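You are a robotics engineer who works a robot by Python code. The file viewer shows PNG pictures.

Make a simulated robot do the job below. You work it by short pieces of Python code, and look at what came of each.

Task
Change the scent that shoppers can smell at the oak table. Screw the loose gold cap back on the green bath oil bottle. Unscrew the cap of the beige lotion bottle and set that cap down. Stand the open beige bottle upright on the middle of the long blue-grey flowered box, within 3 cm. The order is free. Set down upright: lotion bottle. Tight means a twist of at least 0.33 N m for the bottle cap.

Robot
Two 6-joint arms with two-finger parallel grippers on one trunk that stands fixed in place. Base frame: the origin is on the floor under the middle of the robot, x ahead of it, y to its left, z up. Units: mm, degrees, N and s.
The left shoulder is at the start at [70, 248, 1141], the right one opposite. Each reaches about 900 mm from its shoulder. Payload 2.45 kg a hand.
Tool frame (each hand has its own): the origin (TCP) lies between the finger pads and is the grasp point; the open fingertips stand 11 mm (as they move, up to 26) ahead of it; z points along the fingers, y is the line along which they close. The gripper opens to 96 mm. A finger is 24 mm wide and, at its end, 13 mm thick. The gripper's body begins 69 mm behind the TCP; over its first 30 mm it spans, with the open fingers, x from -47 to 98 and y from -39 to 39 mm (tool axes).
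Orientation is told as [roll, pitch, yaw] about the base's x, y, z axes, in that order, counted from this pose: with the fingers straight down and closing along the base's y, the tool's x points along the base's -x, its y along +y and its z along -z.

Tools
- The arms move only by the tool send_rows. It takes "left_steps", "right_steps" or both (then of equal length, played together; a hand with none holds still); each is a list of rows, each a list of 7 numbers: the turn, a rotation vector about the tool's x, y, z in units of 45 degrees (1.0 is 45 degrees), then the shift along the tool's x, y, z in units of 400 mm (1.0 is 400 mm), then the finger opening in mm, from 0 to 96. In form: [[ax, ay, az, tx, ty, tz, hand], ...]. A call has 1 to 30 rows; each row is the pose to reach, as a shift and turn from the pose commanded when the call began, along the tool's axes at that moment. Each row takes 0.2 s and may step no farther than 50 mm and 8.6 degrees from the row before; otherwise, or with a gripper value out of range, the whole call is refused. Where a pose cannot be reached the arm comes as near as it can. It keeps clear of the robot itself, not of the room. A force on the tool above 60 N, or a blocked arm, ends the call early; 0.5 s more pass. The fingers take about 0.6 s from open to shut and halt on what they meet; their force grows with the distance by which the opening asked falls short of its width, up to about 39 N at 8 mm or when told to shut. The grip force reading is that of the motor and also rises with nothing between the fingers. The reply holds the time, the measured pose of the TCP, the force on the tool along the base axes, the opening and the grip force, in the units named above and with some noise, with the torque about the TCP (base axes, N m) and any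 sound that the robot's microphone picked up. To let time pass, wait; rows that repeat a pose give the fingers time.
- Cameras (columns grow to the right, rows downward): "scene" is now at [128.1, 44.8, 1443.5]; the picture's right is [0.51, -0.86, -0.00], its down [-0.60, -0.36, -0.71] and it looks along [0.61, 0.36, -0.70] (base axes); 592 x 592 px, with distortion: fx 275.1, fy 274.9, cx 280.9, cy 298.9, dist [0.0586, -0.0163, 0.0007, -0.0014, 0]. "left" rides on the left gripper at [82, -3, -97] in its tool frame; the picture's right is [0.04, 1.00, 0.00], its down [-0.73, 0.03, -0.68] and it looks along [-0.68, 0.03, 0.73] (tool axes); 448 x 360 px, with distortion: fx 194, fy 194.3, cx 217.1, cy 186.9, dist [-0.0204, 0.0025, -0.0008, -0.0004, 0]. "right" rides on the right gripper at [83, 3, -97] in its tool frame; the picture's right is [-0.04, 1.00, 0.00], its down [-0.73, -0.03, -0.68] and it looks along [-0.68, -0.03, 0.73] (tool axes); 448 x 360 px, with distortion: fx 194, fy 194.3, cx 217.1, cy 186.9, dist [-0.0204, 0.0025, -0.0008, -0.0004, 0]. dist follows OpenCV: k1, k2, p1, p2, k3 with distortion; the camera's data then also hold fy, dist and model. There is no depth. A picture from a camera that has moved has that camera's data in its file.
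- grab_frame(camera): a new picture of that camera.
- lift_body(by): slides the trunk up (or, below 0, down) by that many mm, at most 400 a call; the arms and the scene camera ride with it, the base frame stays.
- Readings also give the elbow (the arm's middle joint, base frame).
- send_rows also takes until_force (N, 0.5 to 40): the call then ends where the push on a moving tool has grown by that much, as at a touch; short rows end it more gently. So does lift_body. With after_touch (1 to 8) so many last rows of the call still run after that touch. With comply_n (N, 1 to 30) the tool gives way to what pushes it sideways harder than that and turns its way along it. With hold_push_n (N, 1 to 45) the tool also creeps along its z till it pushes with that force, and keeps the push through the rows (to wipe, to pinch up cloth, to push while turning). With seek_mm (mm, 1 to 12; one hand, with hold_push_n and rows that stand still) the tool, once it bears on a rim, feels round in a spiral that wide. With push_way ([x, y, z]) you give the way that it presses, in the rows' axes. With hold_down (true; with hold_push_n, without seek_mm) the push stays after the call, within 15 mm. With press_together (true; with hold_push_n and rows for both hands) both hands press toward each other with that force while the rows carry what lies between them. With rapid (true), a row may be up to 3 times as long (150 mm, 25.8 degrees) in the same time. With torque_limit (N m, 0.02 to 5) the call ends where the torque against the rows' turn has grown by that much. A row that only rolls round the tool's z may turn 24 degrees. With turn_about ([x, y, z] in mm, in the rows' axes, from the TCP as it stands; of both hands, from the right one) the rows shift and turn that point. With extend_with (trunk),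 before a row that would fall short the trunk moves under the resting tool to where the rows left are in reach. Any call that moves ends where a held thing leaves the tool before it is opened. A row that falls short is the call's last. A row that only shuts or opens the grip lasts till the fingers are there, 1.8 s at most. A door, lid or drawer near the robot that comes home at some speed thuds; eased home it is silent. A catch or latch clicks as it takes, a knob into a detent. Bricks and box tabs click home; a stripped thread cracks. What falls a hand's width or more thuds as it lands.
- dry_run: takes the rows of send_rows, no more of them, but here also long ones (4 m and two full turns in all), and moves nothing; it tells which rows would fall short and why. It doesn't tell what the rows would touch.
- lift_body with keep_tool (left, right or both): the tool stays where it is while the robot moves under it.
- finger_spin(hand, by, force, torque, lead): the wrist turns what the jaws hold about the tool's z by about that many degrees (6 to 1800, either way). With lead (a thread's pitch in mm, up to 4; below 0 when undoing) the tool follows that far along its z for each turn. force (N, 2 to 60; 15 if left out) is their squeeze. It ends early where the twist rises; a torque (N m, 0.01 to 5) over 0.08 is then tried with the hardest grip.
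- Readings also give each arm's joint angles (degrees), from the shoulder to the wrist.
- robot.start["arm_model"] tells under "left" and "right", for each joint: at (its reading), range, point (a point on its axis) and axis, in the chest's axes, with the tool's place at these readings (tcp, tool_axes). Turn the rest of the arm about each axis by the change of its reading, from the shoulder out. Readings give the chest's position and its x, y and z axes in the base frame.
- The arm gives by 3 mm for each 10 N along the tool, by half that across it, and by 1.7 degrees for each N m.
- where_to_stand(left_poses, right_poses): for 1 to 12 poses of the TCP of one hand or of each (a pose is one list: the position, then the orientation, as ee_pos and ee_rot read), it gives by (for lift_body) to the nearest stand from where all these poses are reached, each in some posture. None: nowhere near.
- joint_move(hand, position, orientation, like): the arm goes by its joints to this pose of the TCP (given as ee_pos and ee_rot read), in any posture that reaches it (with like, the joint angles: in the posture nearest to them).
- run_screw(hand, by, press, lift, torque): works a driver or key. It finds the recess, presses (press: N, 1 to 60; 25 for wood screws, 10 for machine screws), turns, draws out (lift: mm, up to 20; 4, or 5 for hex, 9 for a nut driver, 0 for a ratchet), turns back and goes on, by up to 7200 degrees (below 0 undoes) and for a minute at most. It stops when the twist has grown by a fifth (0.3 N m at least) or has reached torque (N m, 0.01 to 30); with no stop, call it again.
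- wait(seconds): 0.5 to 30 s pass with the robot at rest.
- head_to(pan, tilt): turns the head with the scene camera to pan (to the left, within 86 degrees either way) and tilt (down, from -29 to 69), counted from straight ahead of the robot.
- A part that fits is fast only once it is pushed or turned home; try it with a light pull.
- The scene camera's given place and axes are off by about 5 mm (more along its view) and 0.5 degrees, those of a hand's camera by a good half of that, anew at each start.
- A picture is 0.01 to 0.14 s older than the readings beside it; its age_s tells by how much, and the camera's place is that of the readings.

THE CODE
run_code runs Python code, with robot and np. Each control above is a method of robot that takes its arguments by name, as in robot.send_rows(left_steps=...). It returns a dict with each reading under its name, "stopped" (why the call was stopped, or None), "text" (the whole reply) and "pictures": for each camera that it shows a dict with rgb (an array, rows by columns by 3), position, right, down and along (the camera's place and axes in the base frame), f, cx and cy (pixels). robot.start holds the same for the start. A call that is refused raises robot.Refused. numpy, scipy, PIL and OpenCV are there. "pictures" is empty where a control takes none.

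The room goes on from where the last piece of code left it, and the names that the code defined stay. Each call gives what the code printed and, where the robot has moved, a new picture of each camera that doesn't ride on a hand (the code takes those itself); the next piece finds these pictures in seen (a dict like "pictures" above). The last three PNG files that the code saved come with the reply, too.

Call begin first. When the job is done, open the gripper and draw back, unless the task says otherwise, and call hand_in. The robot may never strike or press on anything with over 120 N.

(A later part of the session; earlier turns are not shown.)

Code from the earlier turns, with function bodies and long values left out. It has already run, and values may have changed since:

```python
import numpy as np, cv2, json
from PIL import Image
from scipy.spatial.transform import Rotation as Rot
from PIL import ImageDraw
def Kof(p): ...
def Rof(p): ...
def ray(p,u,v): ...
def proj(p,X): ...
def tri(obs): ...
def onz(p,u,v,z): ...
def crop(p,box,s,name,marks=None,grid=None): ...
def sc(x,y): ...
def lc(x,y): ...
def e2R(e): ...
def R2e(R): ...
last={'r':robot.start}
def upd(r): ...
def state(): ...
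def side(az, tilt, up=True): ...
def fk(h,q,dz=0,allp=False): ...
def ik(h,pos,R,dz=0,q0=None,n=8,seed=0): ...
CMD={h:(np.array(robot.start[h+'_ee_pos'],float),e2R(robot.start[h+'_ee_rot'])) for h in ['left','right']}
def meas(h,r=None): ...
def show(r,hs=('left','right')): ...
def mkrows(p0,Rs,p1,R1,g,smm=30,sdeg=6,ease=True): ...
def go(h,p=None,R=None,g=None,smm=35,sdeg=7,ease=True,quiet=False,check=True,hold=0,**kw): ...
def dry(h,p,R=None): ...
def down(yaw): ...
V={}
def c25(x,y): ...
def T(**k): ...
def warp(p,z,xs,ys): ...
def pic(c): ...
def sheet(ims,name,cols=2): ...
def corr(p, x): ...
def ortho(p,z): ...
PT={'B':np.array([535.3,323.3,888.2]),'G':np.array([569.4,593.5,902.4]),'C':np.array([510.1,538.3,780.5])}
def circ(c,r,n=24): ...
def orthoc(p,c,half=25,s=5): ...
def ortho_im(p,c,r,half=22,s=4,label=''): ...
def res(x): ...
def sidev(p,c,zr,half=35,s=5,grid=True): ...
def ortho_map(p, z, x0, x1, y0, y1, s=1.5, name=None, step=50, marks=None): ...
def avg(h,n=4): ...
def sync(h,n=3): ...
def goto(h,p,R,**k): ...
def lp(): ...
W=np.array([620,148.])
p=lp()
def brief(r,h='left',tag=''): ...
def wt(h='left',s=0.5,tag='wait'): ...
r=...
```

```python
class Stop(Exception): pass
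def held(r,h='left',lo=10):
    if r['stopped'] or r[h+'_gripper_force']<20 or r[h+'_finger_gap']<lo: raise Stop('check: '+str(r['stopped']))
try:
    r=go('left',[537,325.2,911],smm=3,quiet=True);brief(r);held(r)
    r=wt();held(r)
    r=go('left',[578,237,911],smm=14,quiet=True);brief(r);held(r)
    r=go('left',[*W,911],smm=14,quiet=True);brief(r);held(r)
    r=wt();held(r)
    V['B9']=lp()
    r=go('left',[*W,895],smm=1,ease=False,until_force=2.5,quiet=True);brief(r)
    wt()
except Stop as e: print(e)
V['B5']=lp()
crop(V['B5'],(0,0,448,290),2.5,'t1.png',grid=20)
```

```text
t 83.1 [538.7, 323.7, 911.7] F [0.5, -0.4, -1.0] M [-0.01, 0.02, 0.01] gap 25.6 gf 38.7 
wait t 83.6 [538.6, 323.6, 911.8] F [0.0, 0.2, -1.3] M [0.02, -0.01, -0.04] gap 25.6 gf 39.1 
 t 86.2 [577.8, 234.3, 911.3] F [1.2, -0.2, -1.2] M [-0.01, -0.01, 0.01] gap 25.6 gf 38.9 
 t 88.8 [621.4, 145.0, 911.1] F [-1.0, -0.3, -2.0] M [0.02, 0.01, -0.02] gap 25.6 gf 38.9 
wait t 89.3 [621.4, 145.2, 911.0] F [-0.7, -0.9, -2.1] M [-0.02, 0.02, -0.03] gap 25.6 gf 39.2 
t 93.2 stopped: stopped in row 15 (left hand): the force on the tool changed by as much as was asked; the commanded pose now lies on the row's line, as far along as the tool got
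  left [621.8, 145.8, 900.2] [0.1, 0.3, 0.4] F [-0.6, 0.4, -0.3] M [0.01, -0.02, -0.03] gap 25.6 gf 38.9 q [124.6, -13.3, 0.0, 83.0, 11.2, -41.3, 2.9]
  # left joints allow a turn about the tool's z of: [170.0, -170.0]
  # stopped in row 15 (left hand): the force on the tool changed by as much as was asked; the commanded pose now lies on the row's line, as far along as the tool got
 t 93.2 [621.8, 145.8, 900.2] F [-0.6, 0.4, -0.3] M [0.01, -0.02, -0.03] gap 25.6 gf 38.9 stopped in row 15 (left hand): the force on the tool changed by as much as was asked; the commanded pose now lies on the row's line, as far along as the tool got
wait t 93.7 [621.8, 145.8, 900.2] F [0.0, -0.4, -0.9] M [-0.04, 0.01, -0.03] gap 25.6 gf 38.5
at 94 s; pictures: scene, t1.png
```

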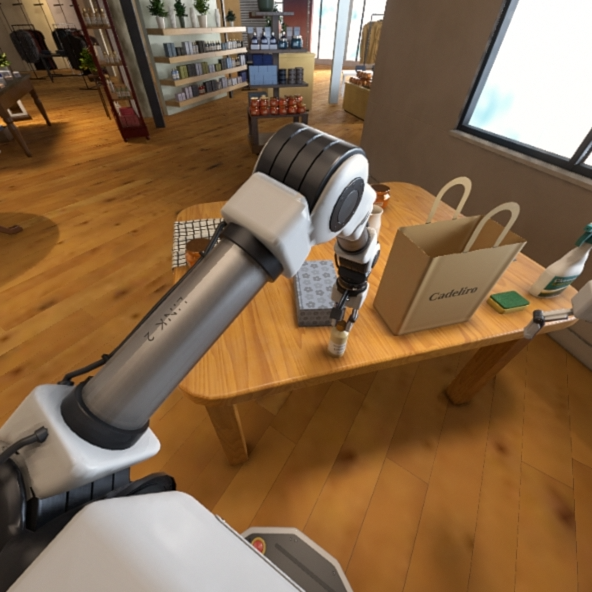

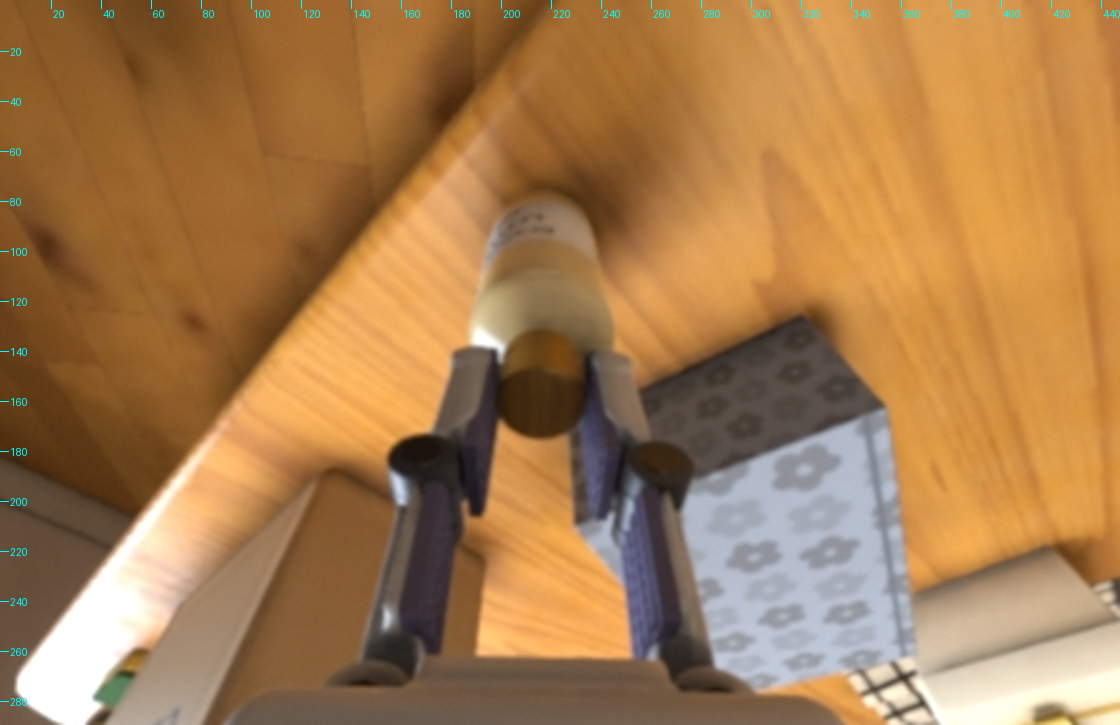

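```python
sync('right',1)
RS=side(90,5)
print(CMD['right'])
dry('right',[600,-100,880],RS)
# joint path preview
q=last['r']['right_joint angles'];p0,R0_=CMD['right']
for s in np.linspace(0,1,9):
    Rr=R0_@Rot.from_rotvec(Rot.from_matrix(R0_.T@RS).as_rotvec()*s).as_matrix()
    e,q=ik('right',p0+(np.array([600,-100,880])-p0)*s,Rr,0,q0=q,n=1)[0]
    print(round(s,2),e,q.tolist(),[a.round().tolist() for a in fk('right',q,0,True)[3:]])
print(last['r']['chest position'])
```

```text
sync right d [-1.5 -0.9  0.8] [0.1 0.  0. ] sd [0. 0. 0.]
(array([ 678.5, -248.6, 1010.4]), array([[-1.,  0.,  0.],
       [ 0.,  1.,  0.],
       [ 0.,  0., -1.]]))
every row is in reach
0.0 0.0 [126.5, 0.1, 0.0, 65.2, -0.1, -61.3, -0.0] [[391.0, -248.0, 1339.0], [493.0, -249.0, 1319.0], [679.0, -249.0, 1217.0], [678.0, -249.0, 1162.0], [678.0, -249.0, 1010.0]]
0.12 0.0 [121.9, 1.4, 0.0, 59.4, 8.4, -70.4, 4.5] [[405.0, -257.0, 1313.0], [508.0, -259.0, 1294.0], [696.0, -261.0, 1197.0], [689.0, -253.0, 1143.0], [669.0, -230.0, 994.0]]
0.25 0.0 [117.5, 2.9, 0.0, 55.5, 17.0, -77.3, 9.7] [[417.0, -267.0, 1286.0], [520.0, -271.0, 1267.0], [706.0, -277.0, 1168.0], [694.0, -259.0, 1117.0], [659.0, -211.0, 978.0]]
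0.38 0.0 [113.6, 4.4, 0.0, 53.9, 26.2, -81.8, 15.0] [[426.0, -276.0, 1262.0], [527.0, -283.0, 1239.0], [710.0, -293.0, 1132.0], [694.0, -266.0, 1086.0], [649.0, -192.0, 961.0]]
0.5 0.0 [110.3, 5.8, 0.0, 54.9, 35.9, -84.1, 19.5] [[431.0, -286.0, 1241.0], [531.0, -294.0, 1210.0], [704.0, -306.0, 1090.0], [687.0, -271.0, 1051.0], [639.0, -174.0, 945.0]]
0.62 0.0 [107.5, 7.0, 0.0, 58.2, 46.2, -84.8, 22.8] [[435.0, -293.0, 1223.0], [530.0, -303.0, 1182.0], [690.0, -317.0, 1043.0], [674.0, -274.0, 1013.0], [629.0, -156.0, 929.0]]
0.75 0.0 [104.8, 7.7, 0.0, 63.0, 57.2, -84.9, 24.5] [[438.0, -298.0, 1206.0], [527.0, -308.0, 1152.0], [667.0, -321.0, 994.0], [654.0, -272.0, 972.0], [619.0, -137.0, 912.0]]
0.88 0.0 [102.1, 7.7, 0.0, 68.6, 68.9, -85.4, 24.8] [[441.0, -298.0, 1188.0], [521.0, -307.0, 1122.0], [637.0, -317.0, 946.0], [630.0, -264.0, 933.0], [610.0, -118.0, 896.0]]
1.0 0.0 [99.0, 6.8, 0.0, 74.5, 81.4, -87.3, 24.4] [[443.0, -292.0, 1168.0], [513.0, -299.0, 1091.0], [600.0, -306.0, 898.0], [600.0, -251.0, 893.0], [600.0, -100.0, 880.0]]
[5.3, -1.0, 1140.6]
at 95 s; pictures: scene
```

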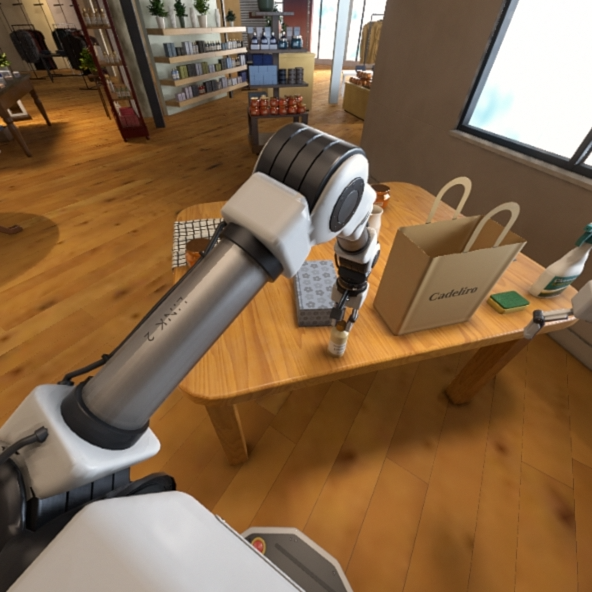

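```python
r=go('right',[600,-100,880],RS)
dry('right',[621,50,825],RS)
r=goto('right',[621,40,830],RS)
show(r)
V['R1']=pic('right');S1=pic('scene')
BW=np.array([620,146.5,889])
crop(V['R1'],(0,0,448,290),2.5,'t1.png',grid=20,marks=np.r_[proj(V['R1'],circ([*BW[:2],760],23.5)),proj(V['R1'],circ([*BW[:2],850],23.5)),proj(V['R1'],circ(BW,12.5))])
crop(S1,(280,250,460,430),5,'t2.png')
```

```text
t 100.9 stopped: None
  right [597.9, -98.9, 880.1] [-0.2, 84.9, -90.3] F [1.0, -0.5, 0.7] M [0.02, 0.02, 0.02] gap 95.7 gf 0.0 q [100.0, 6.8, 0.0, 76.6, 81.5, -86.8, 23.1]
  # right joints allow a turn about the tool's z of: [140.0, -190.0]
every row is in reach
sync right d [-1.1 -0.4 -0.5] [-0.3   0.01 -0.1 ] sd [0. 0. 0.]
t 105.7 stopped: None
  right [621.1, 39.1, 829.5] [-4.4, 85.1, -94.4] F [-0.1, -0.1, -0.8] M [-0.01, 0.02, 0.0] gap 95.7 gf 0.2 q [89.7, -8.6, 0.0, 60.8, 95.3, -81.6, 28.9]
  # right joints allow a turn about the tool's z of: [140.0, -200.0]
t 105.7 stopped: None
  left [621.8, 146.2, 900.2] [0.0, 0.3, 0.4] F [0.6, 0.1, -0.3] M [-0.05, -0.02, 0.02] gap 25.6 gf 39.2 q [124.6, -13.2, 0.0, 83.1, 11.3, -41.3, 2.9]
  right [621.1, 39.1, 829.5] [-4.4, 85.1, -94.4] F [-0.1, -0.1, -0.8] M [-0.01, 0.02, 0.0] gap 95.7 gf 0.2 q [89.7, -8.6, 0.0, 60.8, 95.3, -81.6, 28.9]
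  # right joints allow a turn about the tool's z of: [140.0, -200.0]
at 107 s; pictures: scene, t1.png, t2.png
```

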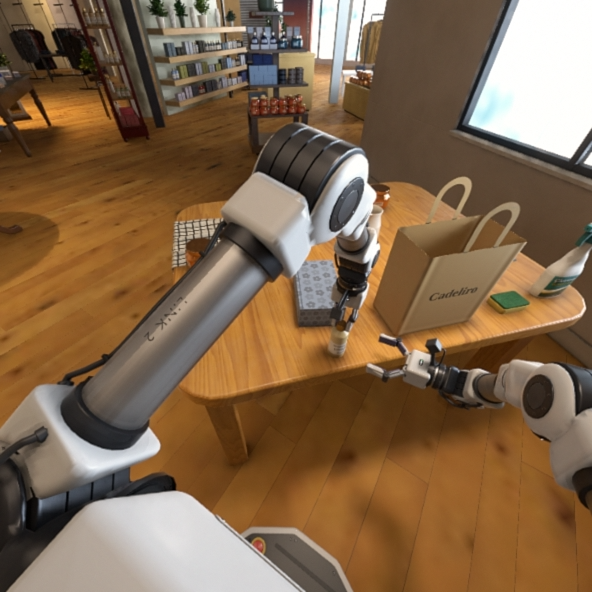

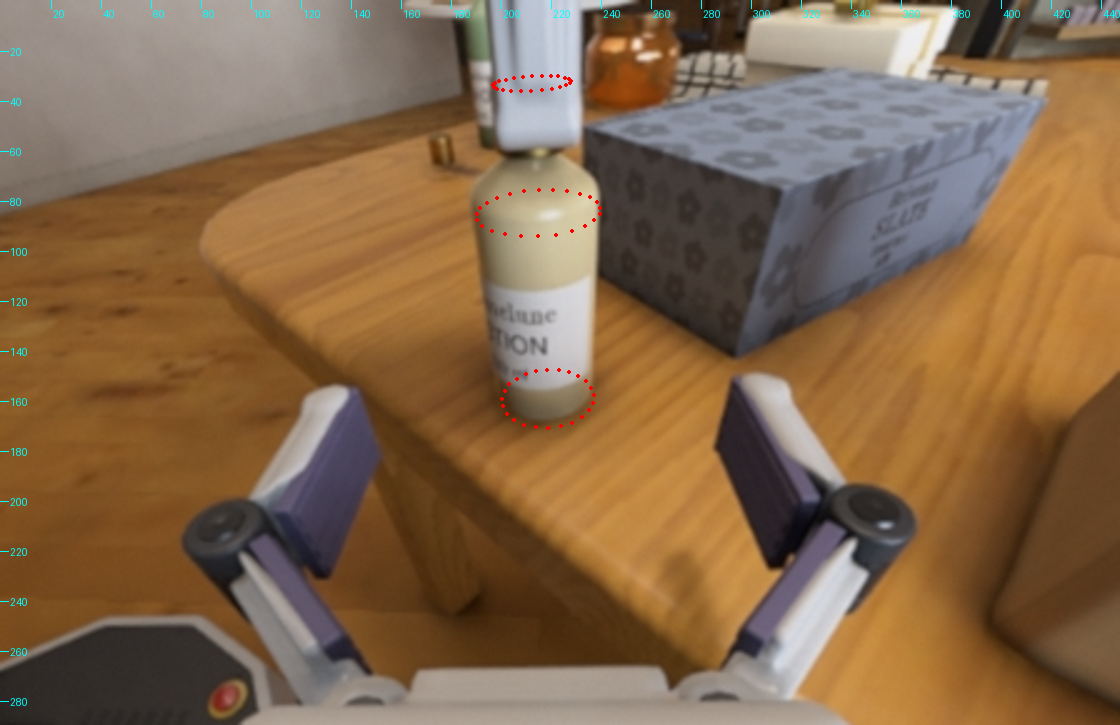

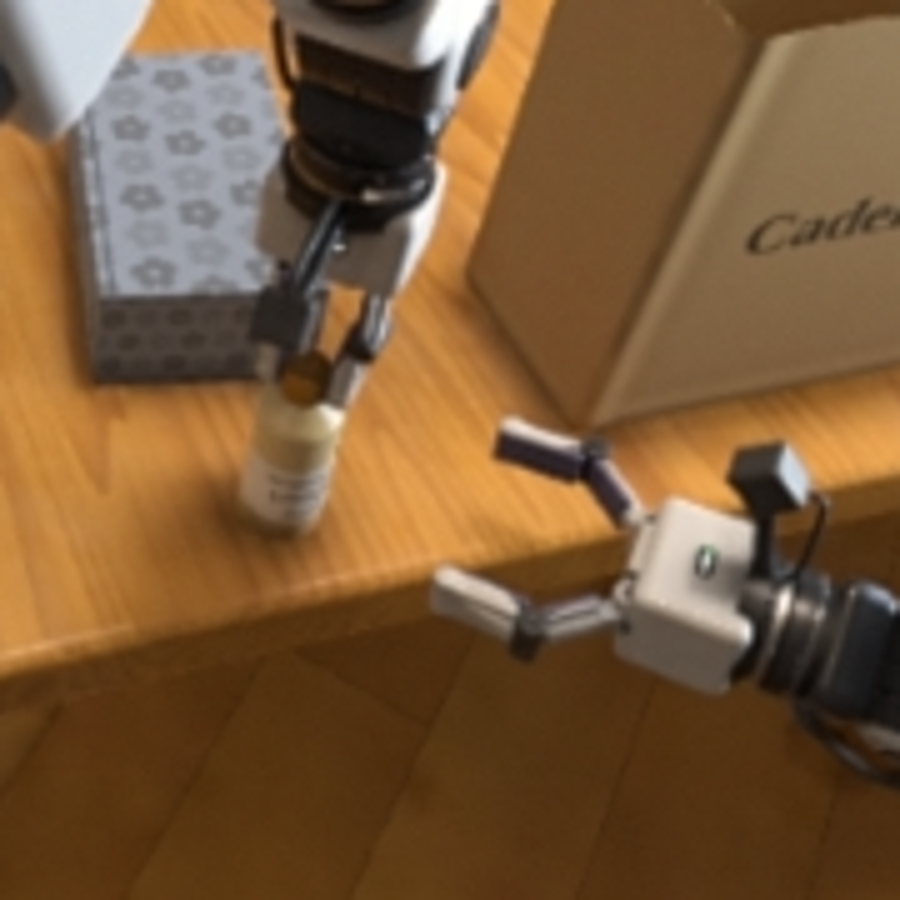

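```python
dry('right',[619.5,144,823],RS)
r=go('right',[619.5,100,823],RS,smm=20,until_force=4,quiet=True);brief(r,'right')
r=go('right',[619.5,144,823],RS,smm=10,until_force=4);show(r,('left',))
r=go('right',g=58,hold=1,quiet=True)
V['R2']=pic('right');S1=pic('scene')
crop(V['R2'],(0,0,448,290),2.5,'t1.png',grid=20,marks=np.r_[proj(V['R2'],circ([*BW[:2],760],23.5)),proj(V['R2'],circ([*BW[:2],850],23.5)),proj(V['R2'],circ(BW,12.5))])
crop(S1,(280,250,460,430),5,'t2.png')
```

```text
every row is in reach
 t 109.5 [618.4, 100.1, 823.6] F [-0.1, 0.1, -0.7] M [-0.03, 0.04, 0.0] gap 95.7 gf 0.0 
t 111.8 stopped: None
  right [619.5, 145.4, 824.5] [-4.0, 85.2, -93.9] F [0.1, 0.1, -0.6] M [0.01, 0.01, -0.01] gap 95.7 gf 0.0 q [85.4, -18.2, 0.0, 50.5, 101.6, -74.6, 34.1]
  # right joints allow a turn about the tool's z of: [130.0, -200.0]
t 111.8 stopped: None
  left [621.6, 146.8, 900.3] [0.0, 0.3, 0.4] F [0.7, -1.1, 1.1] M [-0.07, 0.0, 0.02] gap 25.6 gf 38.6 q [124.6, -13.2, 0.0, 83.1, 11.3, -41.3, 2.9]
  # right joints allow a turn about the tool's z of: [130.0, -200.0]
at 114 s; pictures: scene, t1.png, t2.png
```

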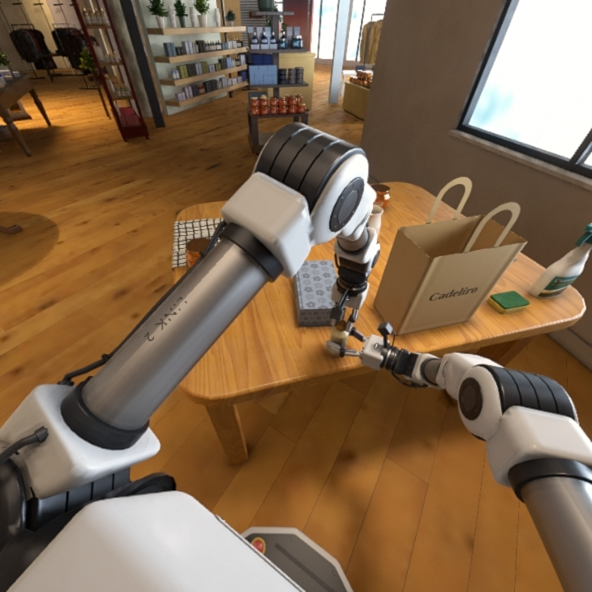

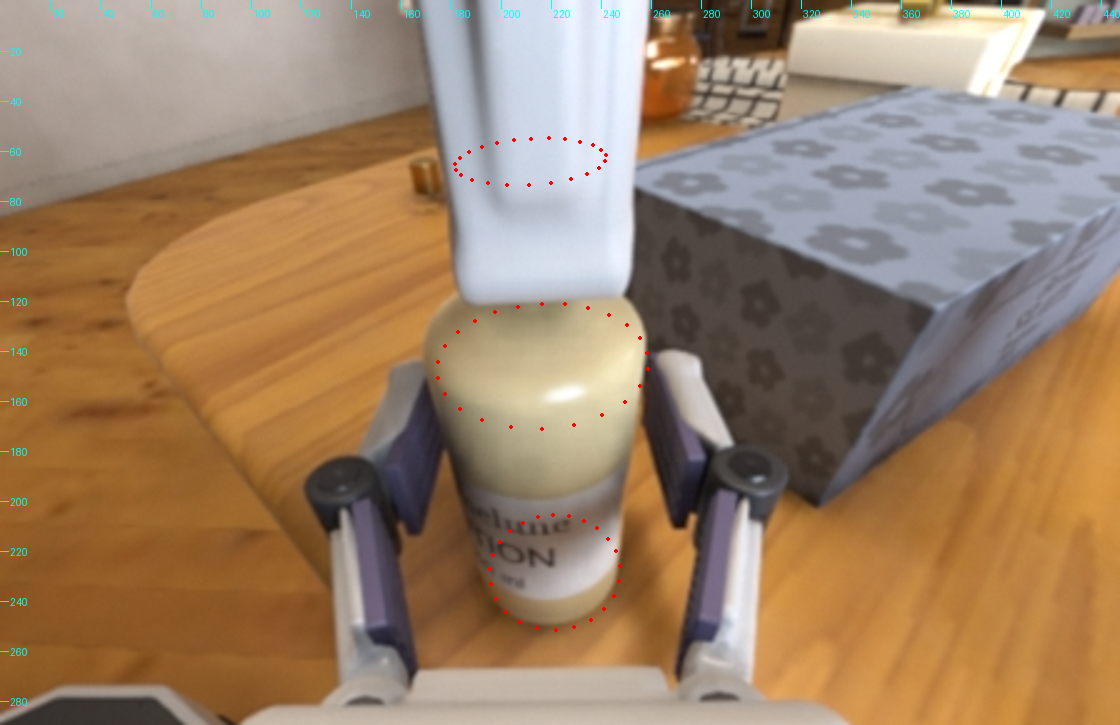

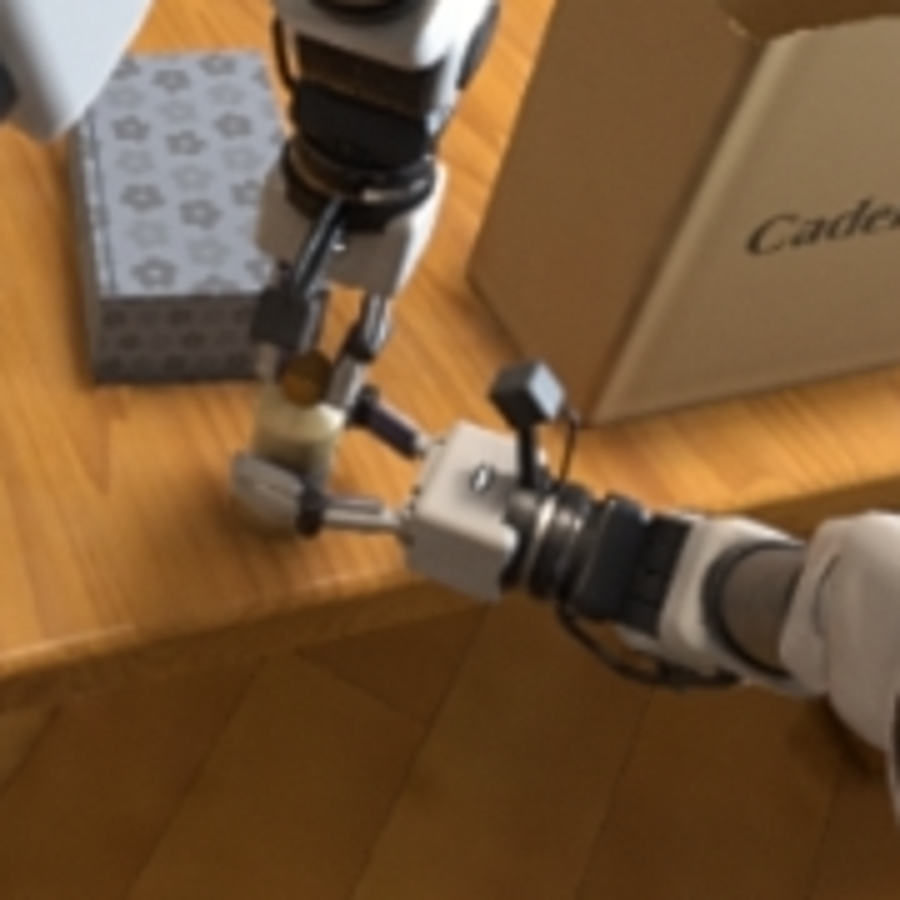

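```python
r=go('left',g=38,hold=1,quiet=True);brief(r)
r=go('right',g=50,hold=1,quiet=True);brief(r,'right')
r=go('right',g=0,hold=2,quiet=True);brief(r,'right')
wt('right')
p=lp();V['B10']=p;V['R3']=pic('right')
# cap top as seen in the tool frame, compared with a centred cap
def tool_pt(p,xyz): 
    pos,R=p['ee'];return pos+R@np.array(xyz,float)
def tcirc(p,z,r,xy=(0,0),n=24): return np.array([tool_pt(p,q) for q in circ([xy[0],xy[1],z],r,n)])
a=crop(p,(170,105,270,205),7,None,marks=np.r_[proj(p,tcirc(p,11,12.7)),proj(p,tcirc(p,32,12.7))],grid=10)
b=crop(V['R3'],(120,60,320,260),3.5,None,grid=20)
sheet([a,b],'t1.png')
```

```text
t 114.6 [621.9, 146.7, 900.3] F [0.3, 0.7, 0.1] M [0.01, 0.01, 0.01] gap 38.5 gf 0.0 
 t 115.6 [619.6, 144.6, 822.6] F [0.1, -0.4, -0.3] M [-0.01, -0.01, 0.02] gap 50.1 gf 0.2 
 t 117.2 [619.4, 145.3, 823.5] F [0.6, 0.0, 1.2] M [0.0, -0.02, 0.01] gap 46.6 gf 38.4 
wait t 117.7 [619.3, 145.4, 823.5] F [-0.4, -0.2, 0.7] M [0.03, -0.01, -0.01] gap 46.6 gf 38.6
at 119 s; pictures: scene, t1.png
```

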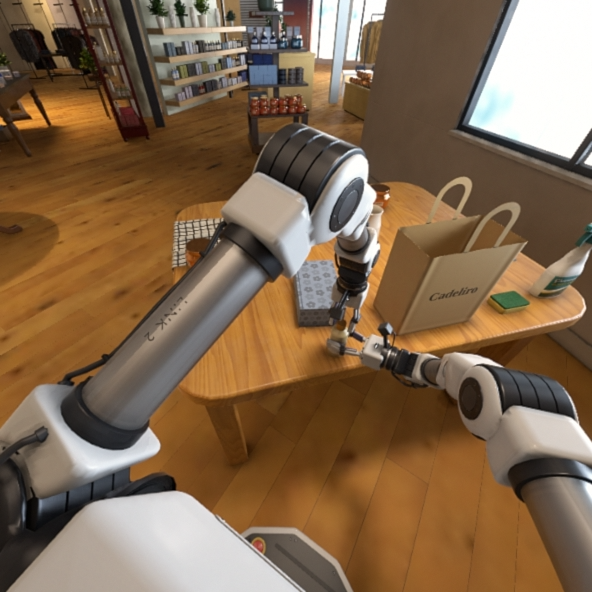

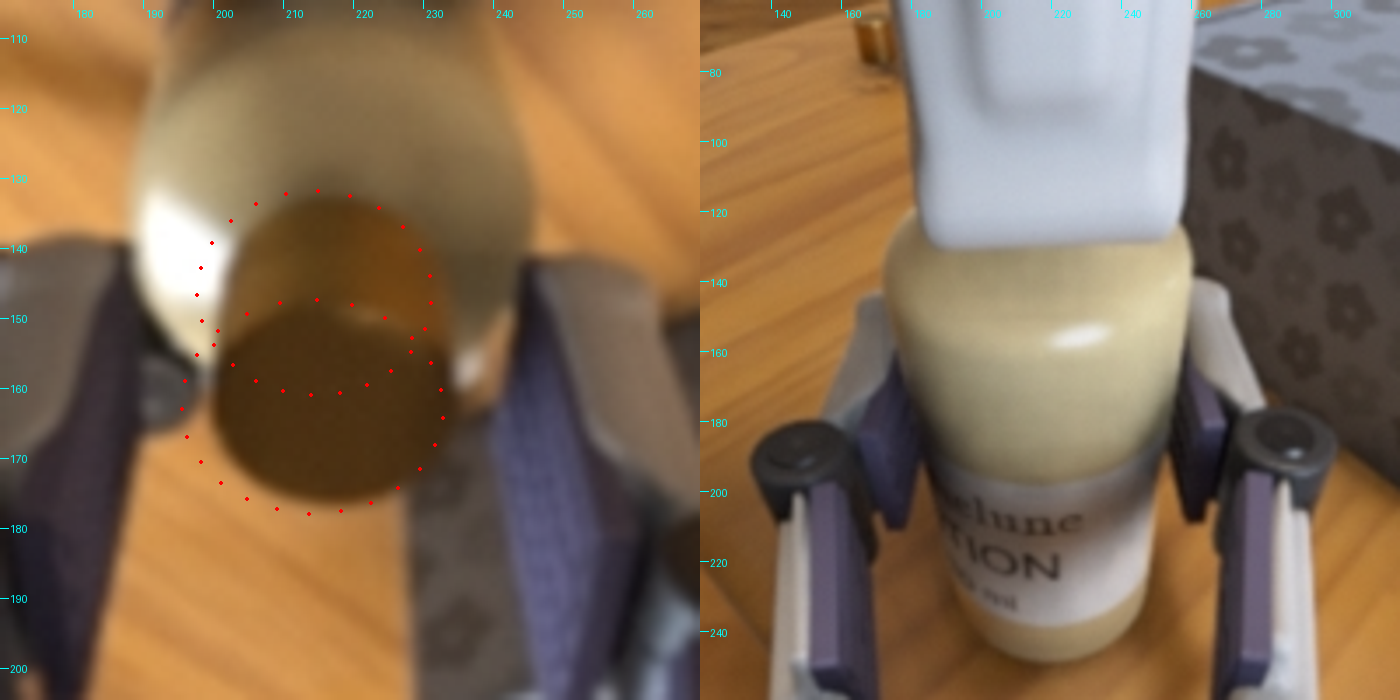

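```python
def tool_ortho(p,z,half=22,s=8,r=12,label=''):
    g=(np.arange(2*half*s)+0.5)/s-half
    Y,X=np.meshgrid(g,-g)   # picture right = tool +y, picture up = tool +x
    pos,R=p['ee'];P=pos+np.c_[X.ravel(),Y.ravel(),np.full(X.size,z)]@R.T
    uv=proj(p,P).astype(np.float32)
    im=Image.fromarray(cv2.remap(p['rgb'],uv[:,0].reshape(X.shape),uv[:,1].reshape(X.shape),cv2.INTER_CUBIC));d=ImageDraw.Draw(im)
    for rr in np.atleast_1d(r):
        for q in circ([0,0,0],rr,36):
            x=(q[0]+half)*s-0.5;y=(q[1]+half)*s-0.5;d.ellipse((x-.8,y-.8,x+.8,y+.8),fill=(255,0,0))
    d.line((half*s-4,half*s,half*s+4,half*s),fill=(255,0,0));d.line((half*s,half*s-4,half*s,half*s+4),fill=(255,0,0));d.text((2,2),label,fill=(0,255,255))
    return im
PL=np.array([621.8,147.3,899.5])
CMD['left']=meas('left')
YV={}
for yaw in [0,-75,-150]:
    r=go('left',PL,down(yaw),sdeg=8,quiet=True,until_force=5);brief(r)
    if r['stopped']: break
    YV[yaw]=lp()
    if yaw==-75: V['R4']=pic('right')
V['R5']=pic('right')
sheet([tool_ortho(YV[k],10.5,label=str(k)) for k in YV],'t1.png',3)
sheet([crop(V[k],(120,20,320,220),3.5,None,grid=20) for k in ['R4','R5']],'t2.png')
show(last['r'])
```

```text
t 119.2 [621.2, 147.0, 900.2] F [-1.4, 1.0, 0.2] M [0.01, -0.01, -0.02] gap 38.5 gf 0.2 
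 t 123.0 [621.4, 147.4, 898.8] F [-0.1, 0.4, -0.4] M [0.01, -0.02, 0.0] gap 38.5 gf 0.1 
 t 127.7 [620.4, 146.9, 899.4] F [0.4, -0.7, -1.3] M [0.02, 0.01, 0.01] gap 38.5 gf 0.0 
t 128.7 stopped: None
  left [620.1, 147.1, 899.0] [0.3, 0.4, -150.1] F [0.0, 0.0, -0.4] M [-0.01, 0.0, -0.02] gap 38.5 gf 0.1 q [124.9, -13.3, 0.0, 84.0, 11.6, -40.1, -148.0]
  right [619.4, 145.4, 823.5] [-1.4, 85.4, -91.6] F [-0.1, -1.0, -0.1] M [0.0, -0.03, 0.01] gap 46.6 gf 39.0 q [85.4, -18.3, 0.0, 50.6, 101.8, -74.7, 33.8]
at 129 s; pictures: scene, t1.png, t2.png
```

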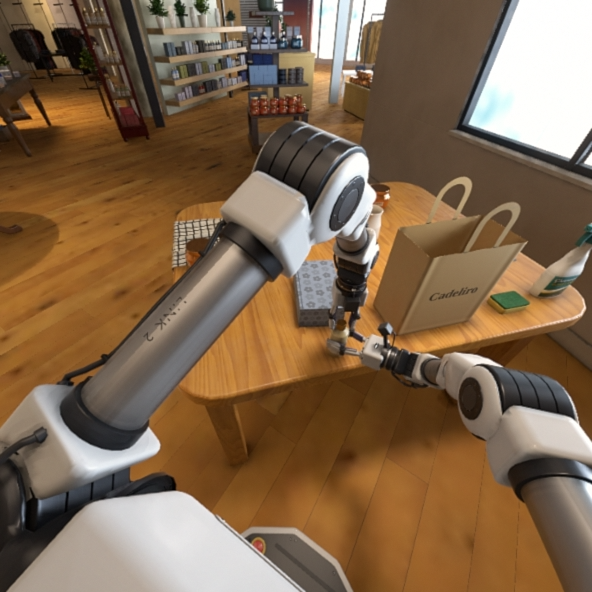

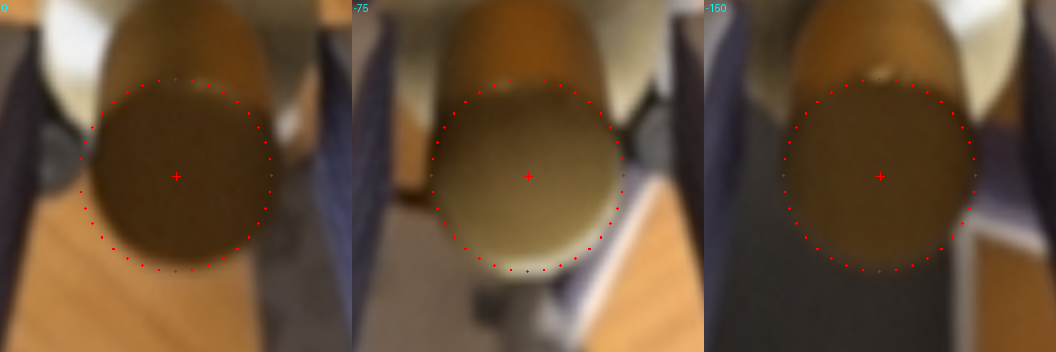

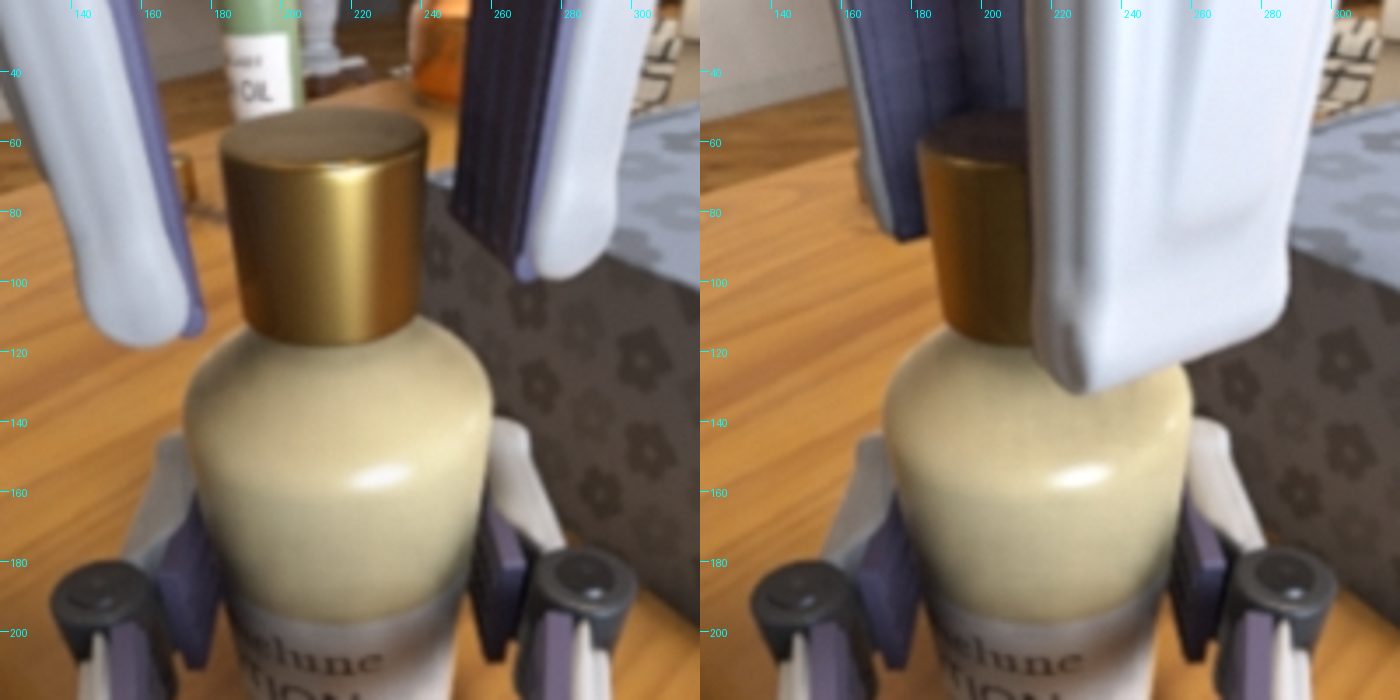

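```python
PL=np.array([621.8,147.3,898.0])
r=go('left',PL,down(-150),g=30,hold=1,quiet=True);brief(r)
r=go('left',g=0,hold=2,quiet=True);brief(r);wt()
yaw=-150
for i in range(4):
    yaw+=10;PL[2]+=3*10/360
    r=go('left',PL,down(yaw),sdeg=3,ease=False,quiet=True,torque_limit=1.2,hold=1);brief(r,tag=str(yaw));brief(r,'right','   R')
    if r['stopped']: break
V['R6']=pic('right')
sheet([crop(V[k],(120,20,320,260),3.5,None,grid=20) for k in ['R5','R6']],'t2.png')
```

```text
t 129.2 [621.7, 147.9, 896.5] F [-0.7, -0.4, -0.6] M [0.04, -0.01, -0.02] gap 30.2 gf 0.1 
 t 130.2 [620.9, 148.4, 898.8] F [-3.1, 0.6, 1.3] M [0.05, 0.06, -0.02] gap 25.0 gf 38.7 
wait t 130.7 [620.8, 148.4, 898.7] F [-3.2, 0.8, 0.8] M [-0.02, 0.09, -0.03] gap 25.0 gf 39.1 
-140 t 132.2 [620.7, 148.3, 898.9] F [-2.4, 2.1, 1.4] M [0.03, 0.06, -0.18] gap 25.0 gf 39.2 
   R t 132.2 [619.5, 144.9, 823.5] F [2.8, -1.1, 0.4] M [0.07, 0.12, 0.16] gap 46.6 gf 38.5 
-130 t 133.4 [620.6, 148.7, 899.0] F [-3.1, -0.4, 0.3] M [0.07, 0.12, -0.15] gap 25.0 gf 38.8 
   R t 133.4 [619.7, 145.1, 823.5] F [4.0, -0.6, 0.0] M [0.0, 0.11, 0.11] gap 46.6 gf 39.3 
-120 t 134.7 [620.9, 148.0, 899.1] F [-3.9, 1.2, 0.4] M [0.03, 0.08, -0.02] gap 25.0 gf 38.8 
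   R t 134.7 [620.6, 144.2, 824.5] F [2.7, -1.6, 0.1] M [0.05, 0.19, 0.04] gap 46.6 gf 39.0 
-110 t 135.8 [620.5, 148.5, 899.2] F [-2.7, 0.0, 1.6] M [0.06, 0.04, -0.05] gap 25.0 gf 38.9 
   R t 135.8 [620.4, 144.6, 824.5] F [2.7, -0.5, 0.0] M [0.0, 0.13, 0.04] gap 46.6 gf 38.5
at 136 s; pictures: scene, t2.png
```

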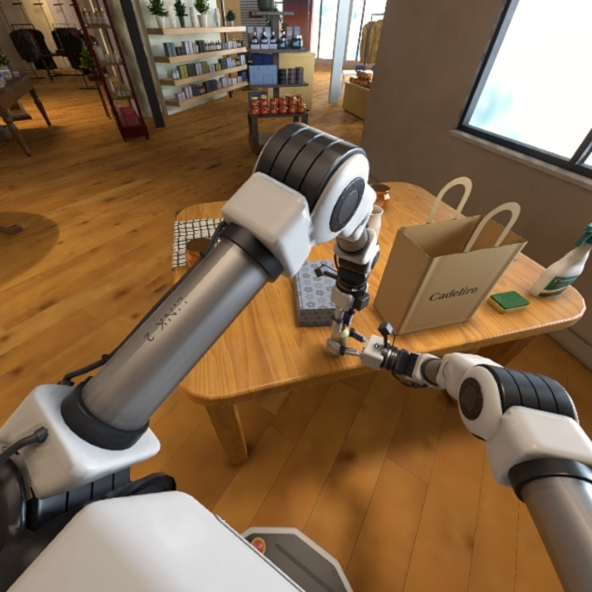

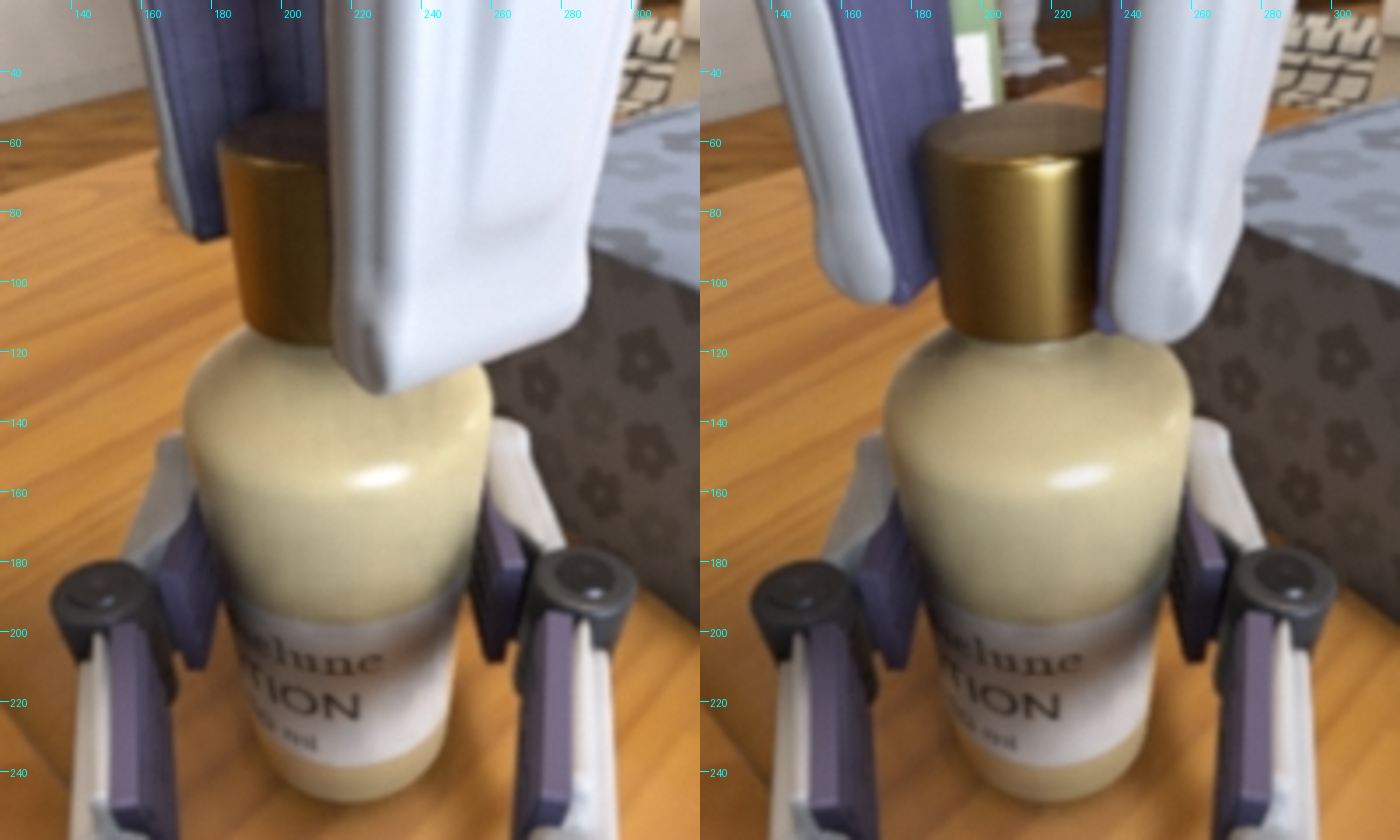

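```python
PL[0]-=0.8;PL[2]+=0.5
RV={}
for y2 in [-90,-45,0,45,90,135,160]:
    PL[2]+=3*(y2-yaw)/360;yaw=y2
    r=go('left',PL,down(yaw),sdeg=7,ease=False,quiet=True,torque_limit=0.6,hold=1);brief(r,tag=str(yaw));brief(r,'right','   R')
    if r['stopped']: break
    if yaw in(-90,90): RV[yaw]=pic('right')
RV[160]=pic('right')
sheet([crop(RV[k],(150,20,280,160),4,None,grid=20) for k in RV],'t2.png',3)
show(last['r'])
```

```text
-90 t 137.3 [619.7, 148.6, 898.6] F [-2.3, 2.0, 1.1] M [0.14, 0.1, -0.03] gap 25.0 gf 38.9 
   R t 137.3 [620.3, 144.6, 824.5] F [2.2, -1.2, 0.0] M [-0.11, 0.13, 0.02] gap 46.6 gf 38.8 
-45 t 139.5 [619.2, 148.2, 899.1] F [-2.7, 0.6, 1.5] M [0.1, 0.14, 0.01] gap 25.0 gf 39.0 
   R t 139.5 [620.3, 144.2, 824.4] F [3.0, -0.6, 0.3] M [-0.12, 0.0, -0.01] gap 46.6 gf 38.4 
0 t 141.2 [619.9, 147.7, 899.5] F [-2.6, 0.1, 3.8] M [0.02, 0.23, -0.02] gap 25.0 gf 38.6 
   R t 141.2 [620.3, 144.5, 824.2] F [2.5, 0.3, 0.8] M [-0.06, -0.03, 0.01] gap 46.6 gf 39.1 
45 t 142.9 [620.2, 146.7, 901.1] F [-2.8, -0.3, 1.0] M [0.0, 0.21, -0.03] gap 25.0 gf 39.3 
   R t 142.9 [620.3, 144.5, 824.8] F [2.3, 0.3, 0.1] M [0.0, -0.02, 0.04] gap 46.6 gf 39.1 
90 t 144.7 [620.7, 146.7, 901.2] F [-3.0, -0.8, 3.2] M [-0.05, 0.28, -0.04] gap 25.0 gf 38.6 
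   R t 144.7 [620.4, 144.5, 824.4] F [2.6, 0.6, 0.2] M [-0.06, -0.03, -0.01] gap 46.6 gf 38.4 
135 t 147.0 [619.5, 147.5, 899.7] F [-1.8, -0.1, 2.2] M [0.01, 0.09, -0.02] gap 25.0 gf 39.1 
   R t 147.0 [620.4, 144.3, 824.2] F [0.9, -0.9, -0.2] M [-0.01, 0.02, 0.0] gap 46.6 gf 38.6 
160 t 148.1 [619.1, 147.7, 901.4] F [-1.3, -0.5, 0.7] M [-0.01, 0.01, 0.01] gap 25.0 gf 39.0 
   R t 148.1 [620.3, 144.2, 824.7] F [0.9, 1.7, -0.7] M [0.01, 0.04, 0.0] gap 46.6 gf 38.5 
t 148.6 stopped: None
  left [619.2, 147.7, 901.4] [0.0, 0.4, 159.8] F [-1.7, 0.5, 0.2] M [-0.01, 0.05, 0.01] gap 25.0 gf 39.3 q [125.2, -13.3, 0.0, 84.0, 11.8, -40.4, 161.8]
  right [620.4, 144.3, 824.8] [-2.9, 85.2, -93.1] F [2.3, -0.1, -0.5] M [0.01, 0.09, -0.01] gap 46.6 gf 38.9 q [85.5, -18.2, 0.0, 50.8, 101.6, -74.6, 33.9]
at 149 s; pictures: scene, t2.png
```

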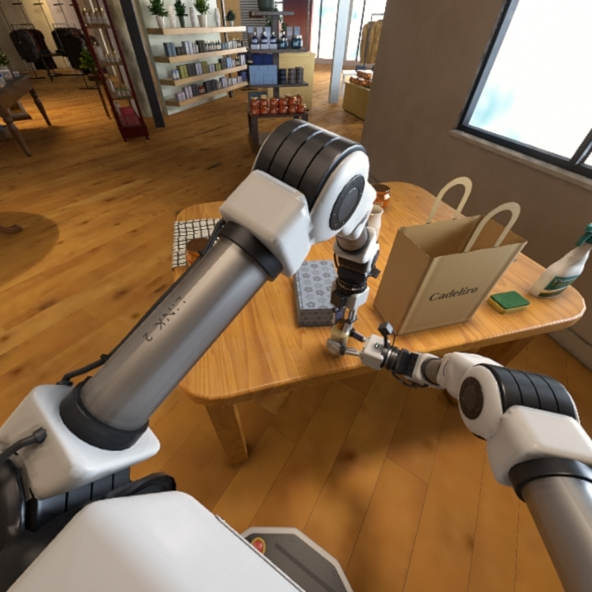

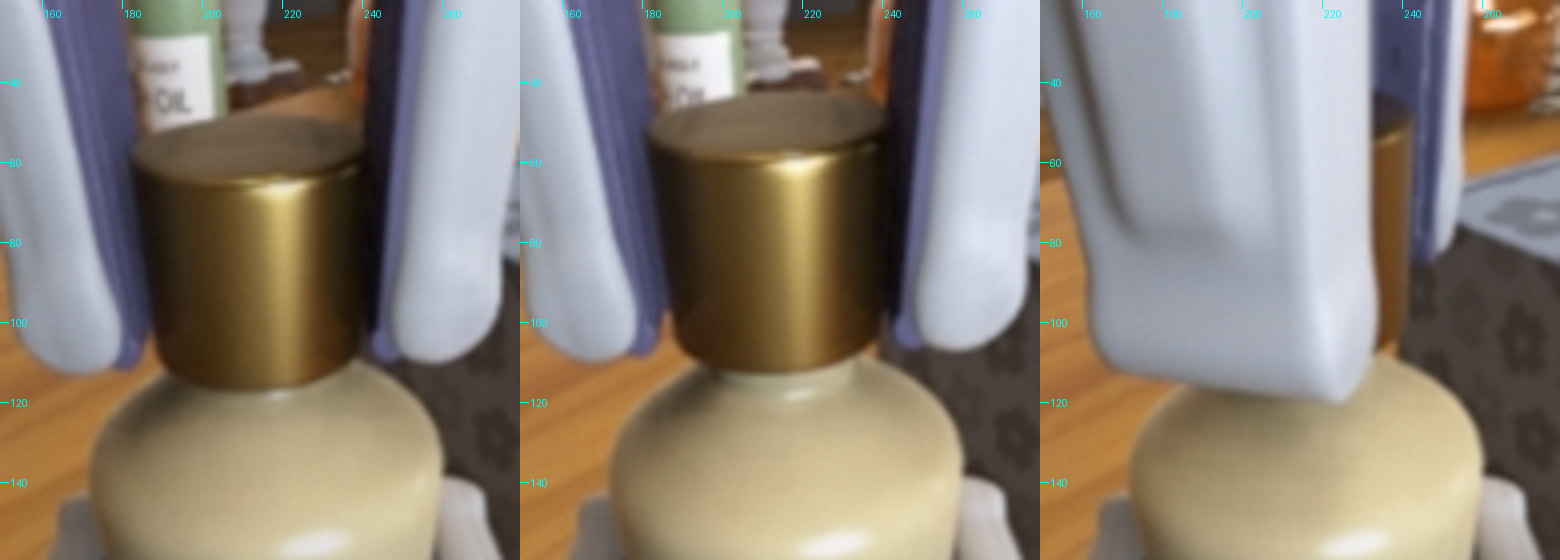

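```python
r=go('left',PL+[0,0,5],smm=0.6,ease=False,until_force=5,quiet=True);brief(r);brief(r,'right','   R')
wt()
V['R7']=pic('right')
crop(V['R7'],(120,0,320,200),4,'t2.png',grid=20)
```

```text
t 150.5 [620.5, 147.0, 904.7] F [0.1, -0.5, -0.5] M [0.01, -0.02, -0.02] gap 25.0 gf 38.8 
   R t 150.5 [619.1, 143.9, 824.5] F [0.1, 0.0, 0.0] M [-0.02, 0.01, -0.01] gap 46.6 gf 38.9 
wait t 151.0 [620.5, 147.1, 904.8] F [0.8, 0.4, -0.5] M [0.02, -0.03, 0.03] gap 25.0 gf 38.6
at 152 s; pictures: scene, t2.png
```

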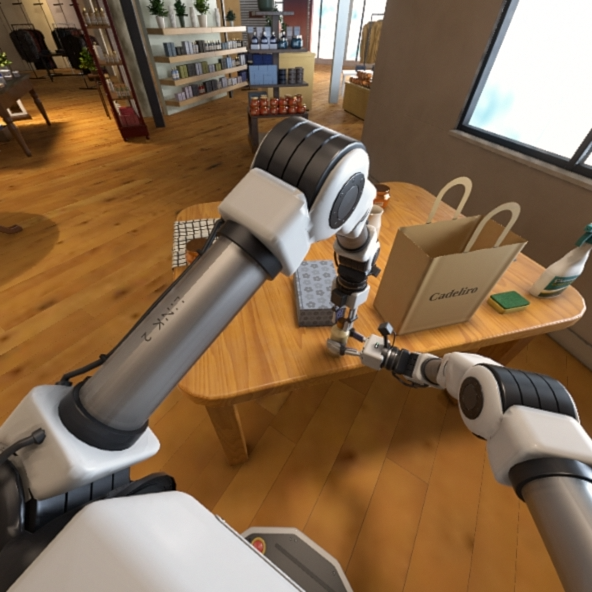

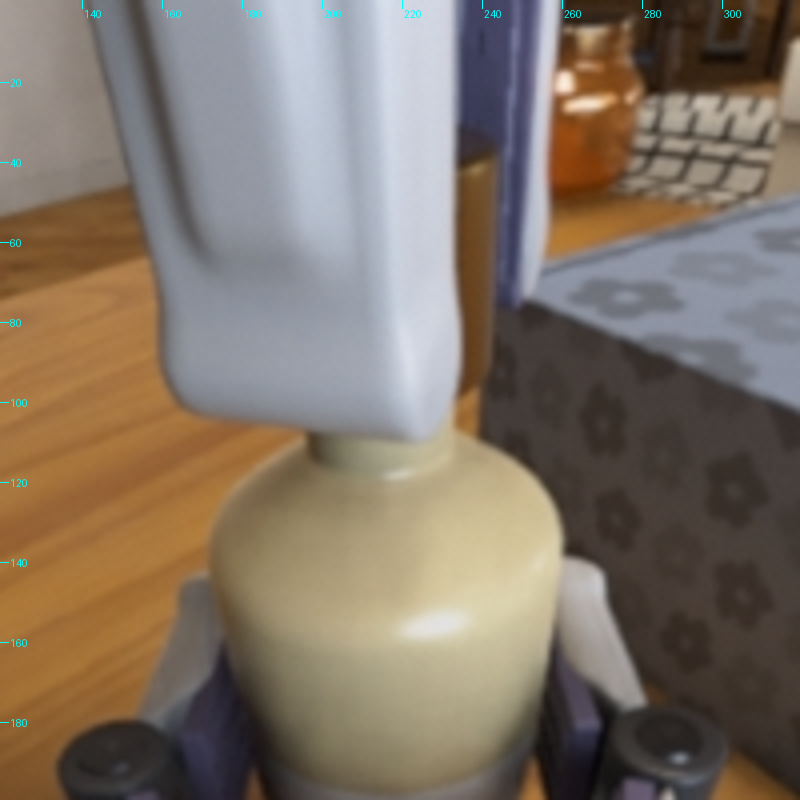

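```python
r=go('left',[*PL[:2],930],smm=4,until_force=5,quiet=True);brief(r);held(r)
r=go('left',[*PL[:2],930],down(90),quiet=True);brief(r);held(r)
V['R8']=pic('right');V['B11']=lp()
sheet([crop(V['R8'],(120,0,320,200),3.5,None,grid=20),crop(V['B11'],(140,60,280,200),5,None,grid=20)],'t2.png')
```

```text
t 153.6 [620.8, 147.6, 928.8] F [-0.9, 0.7, 0.3] M [0.0, -0.01, 0.01] gap 25.0 gf 38.9 
 t 157.3 [620.3, 147.6, 929.0] F [-0.4, 0.5, -0.2] M [0.0, -0.01, 0.0] gap 25.0 gf 39.0
at 158 s; pictures: scene, t2.png
```

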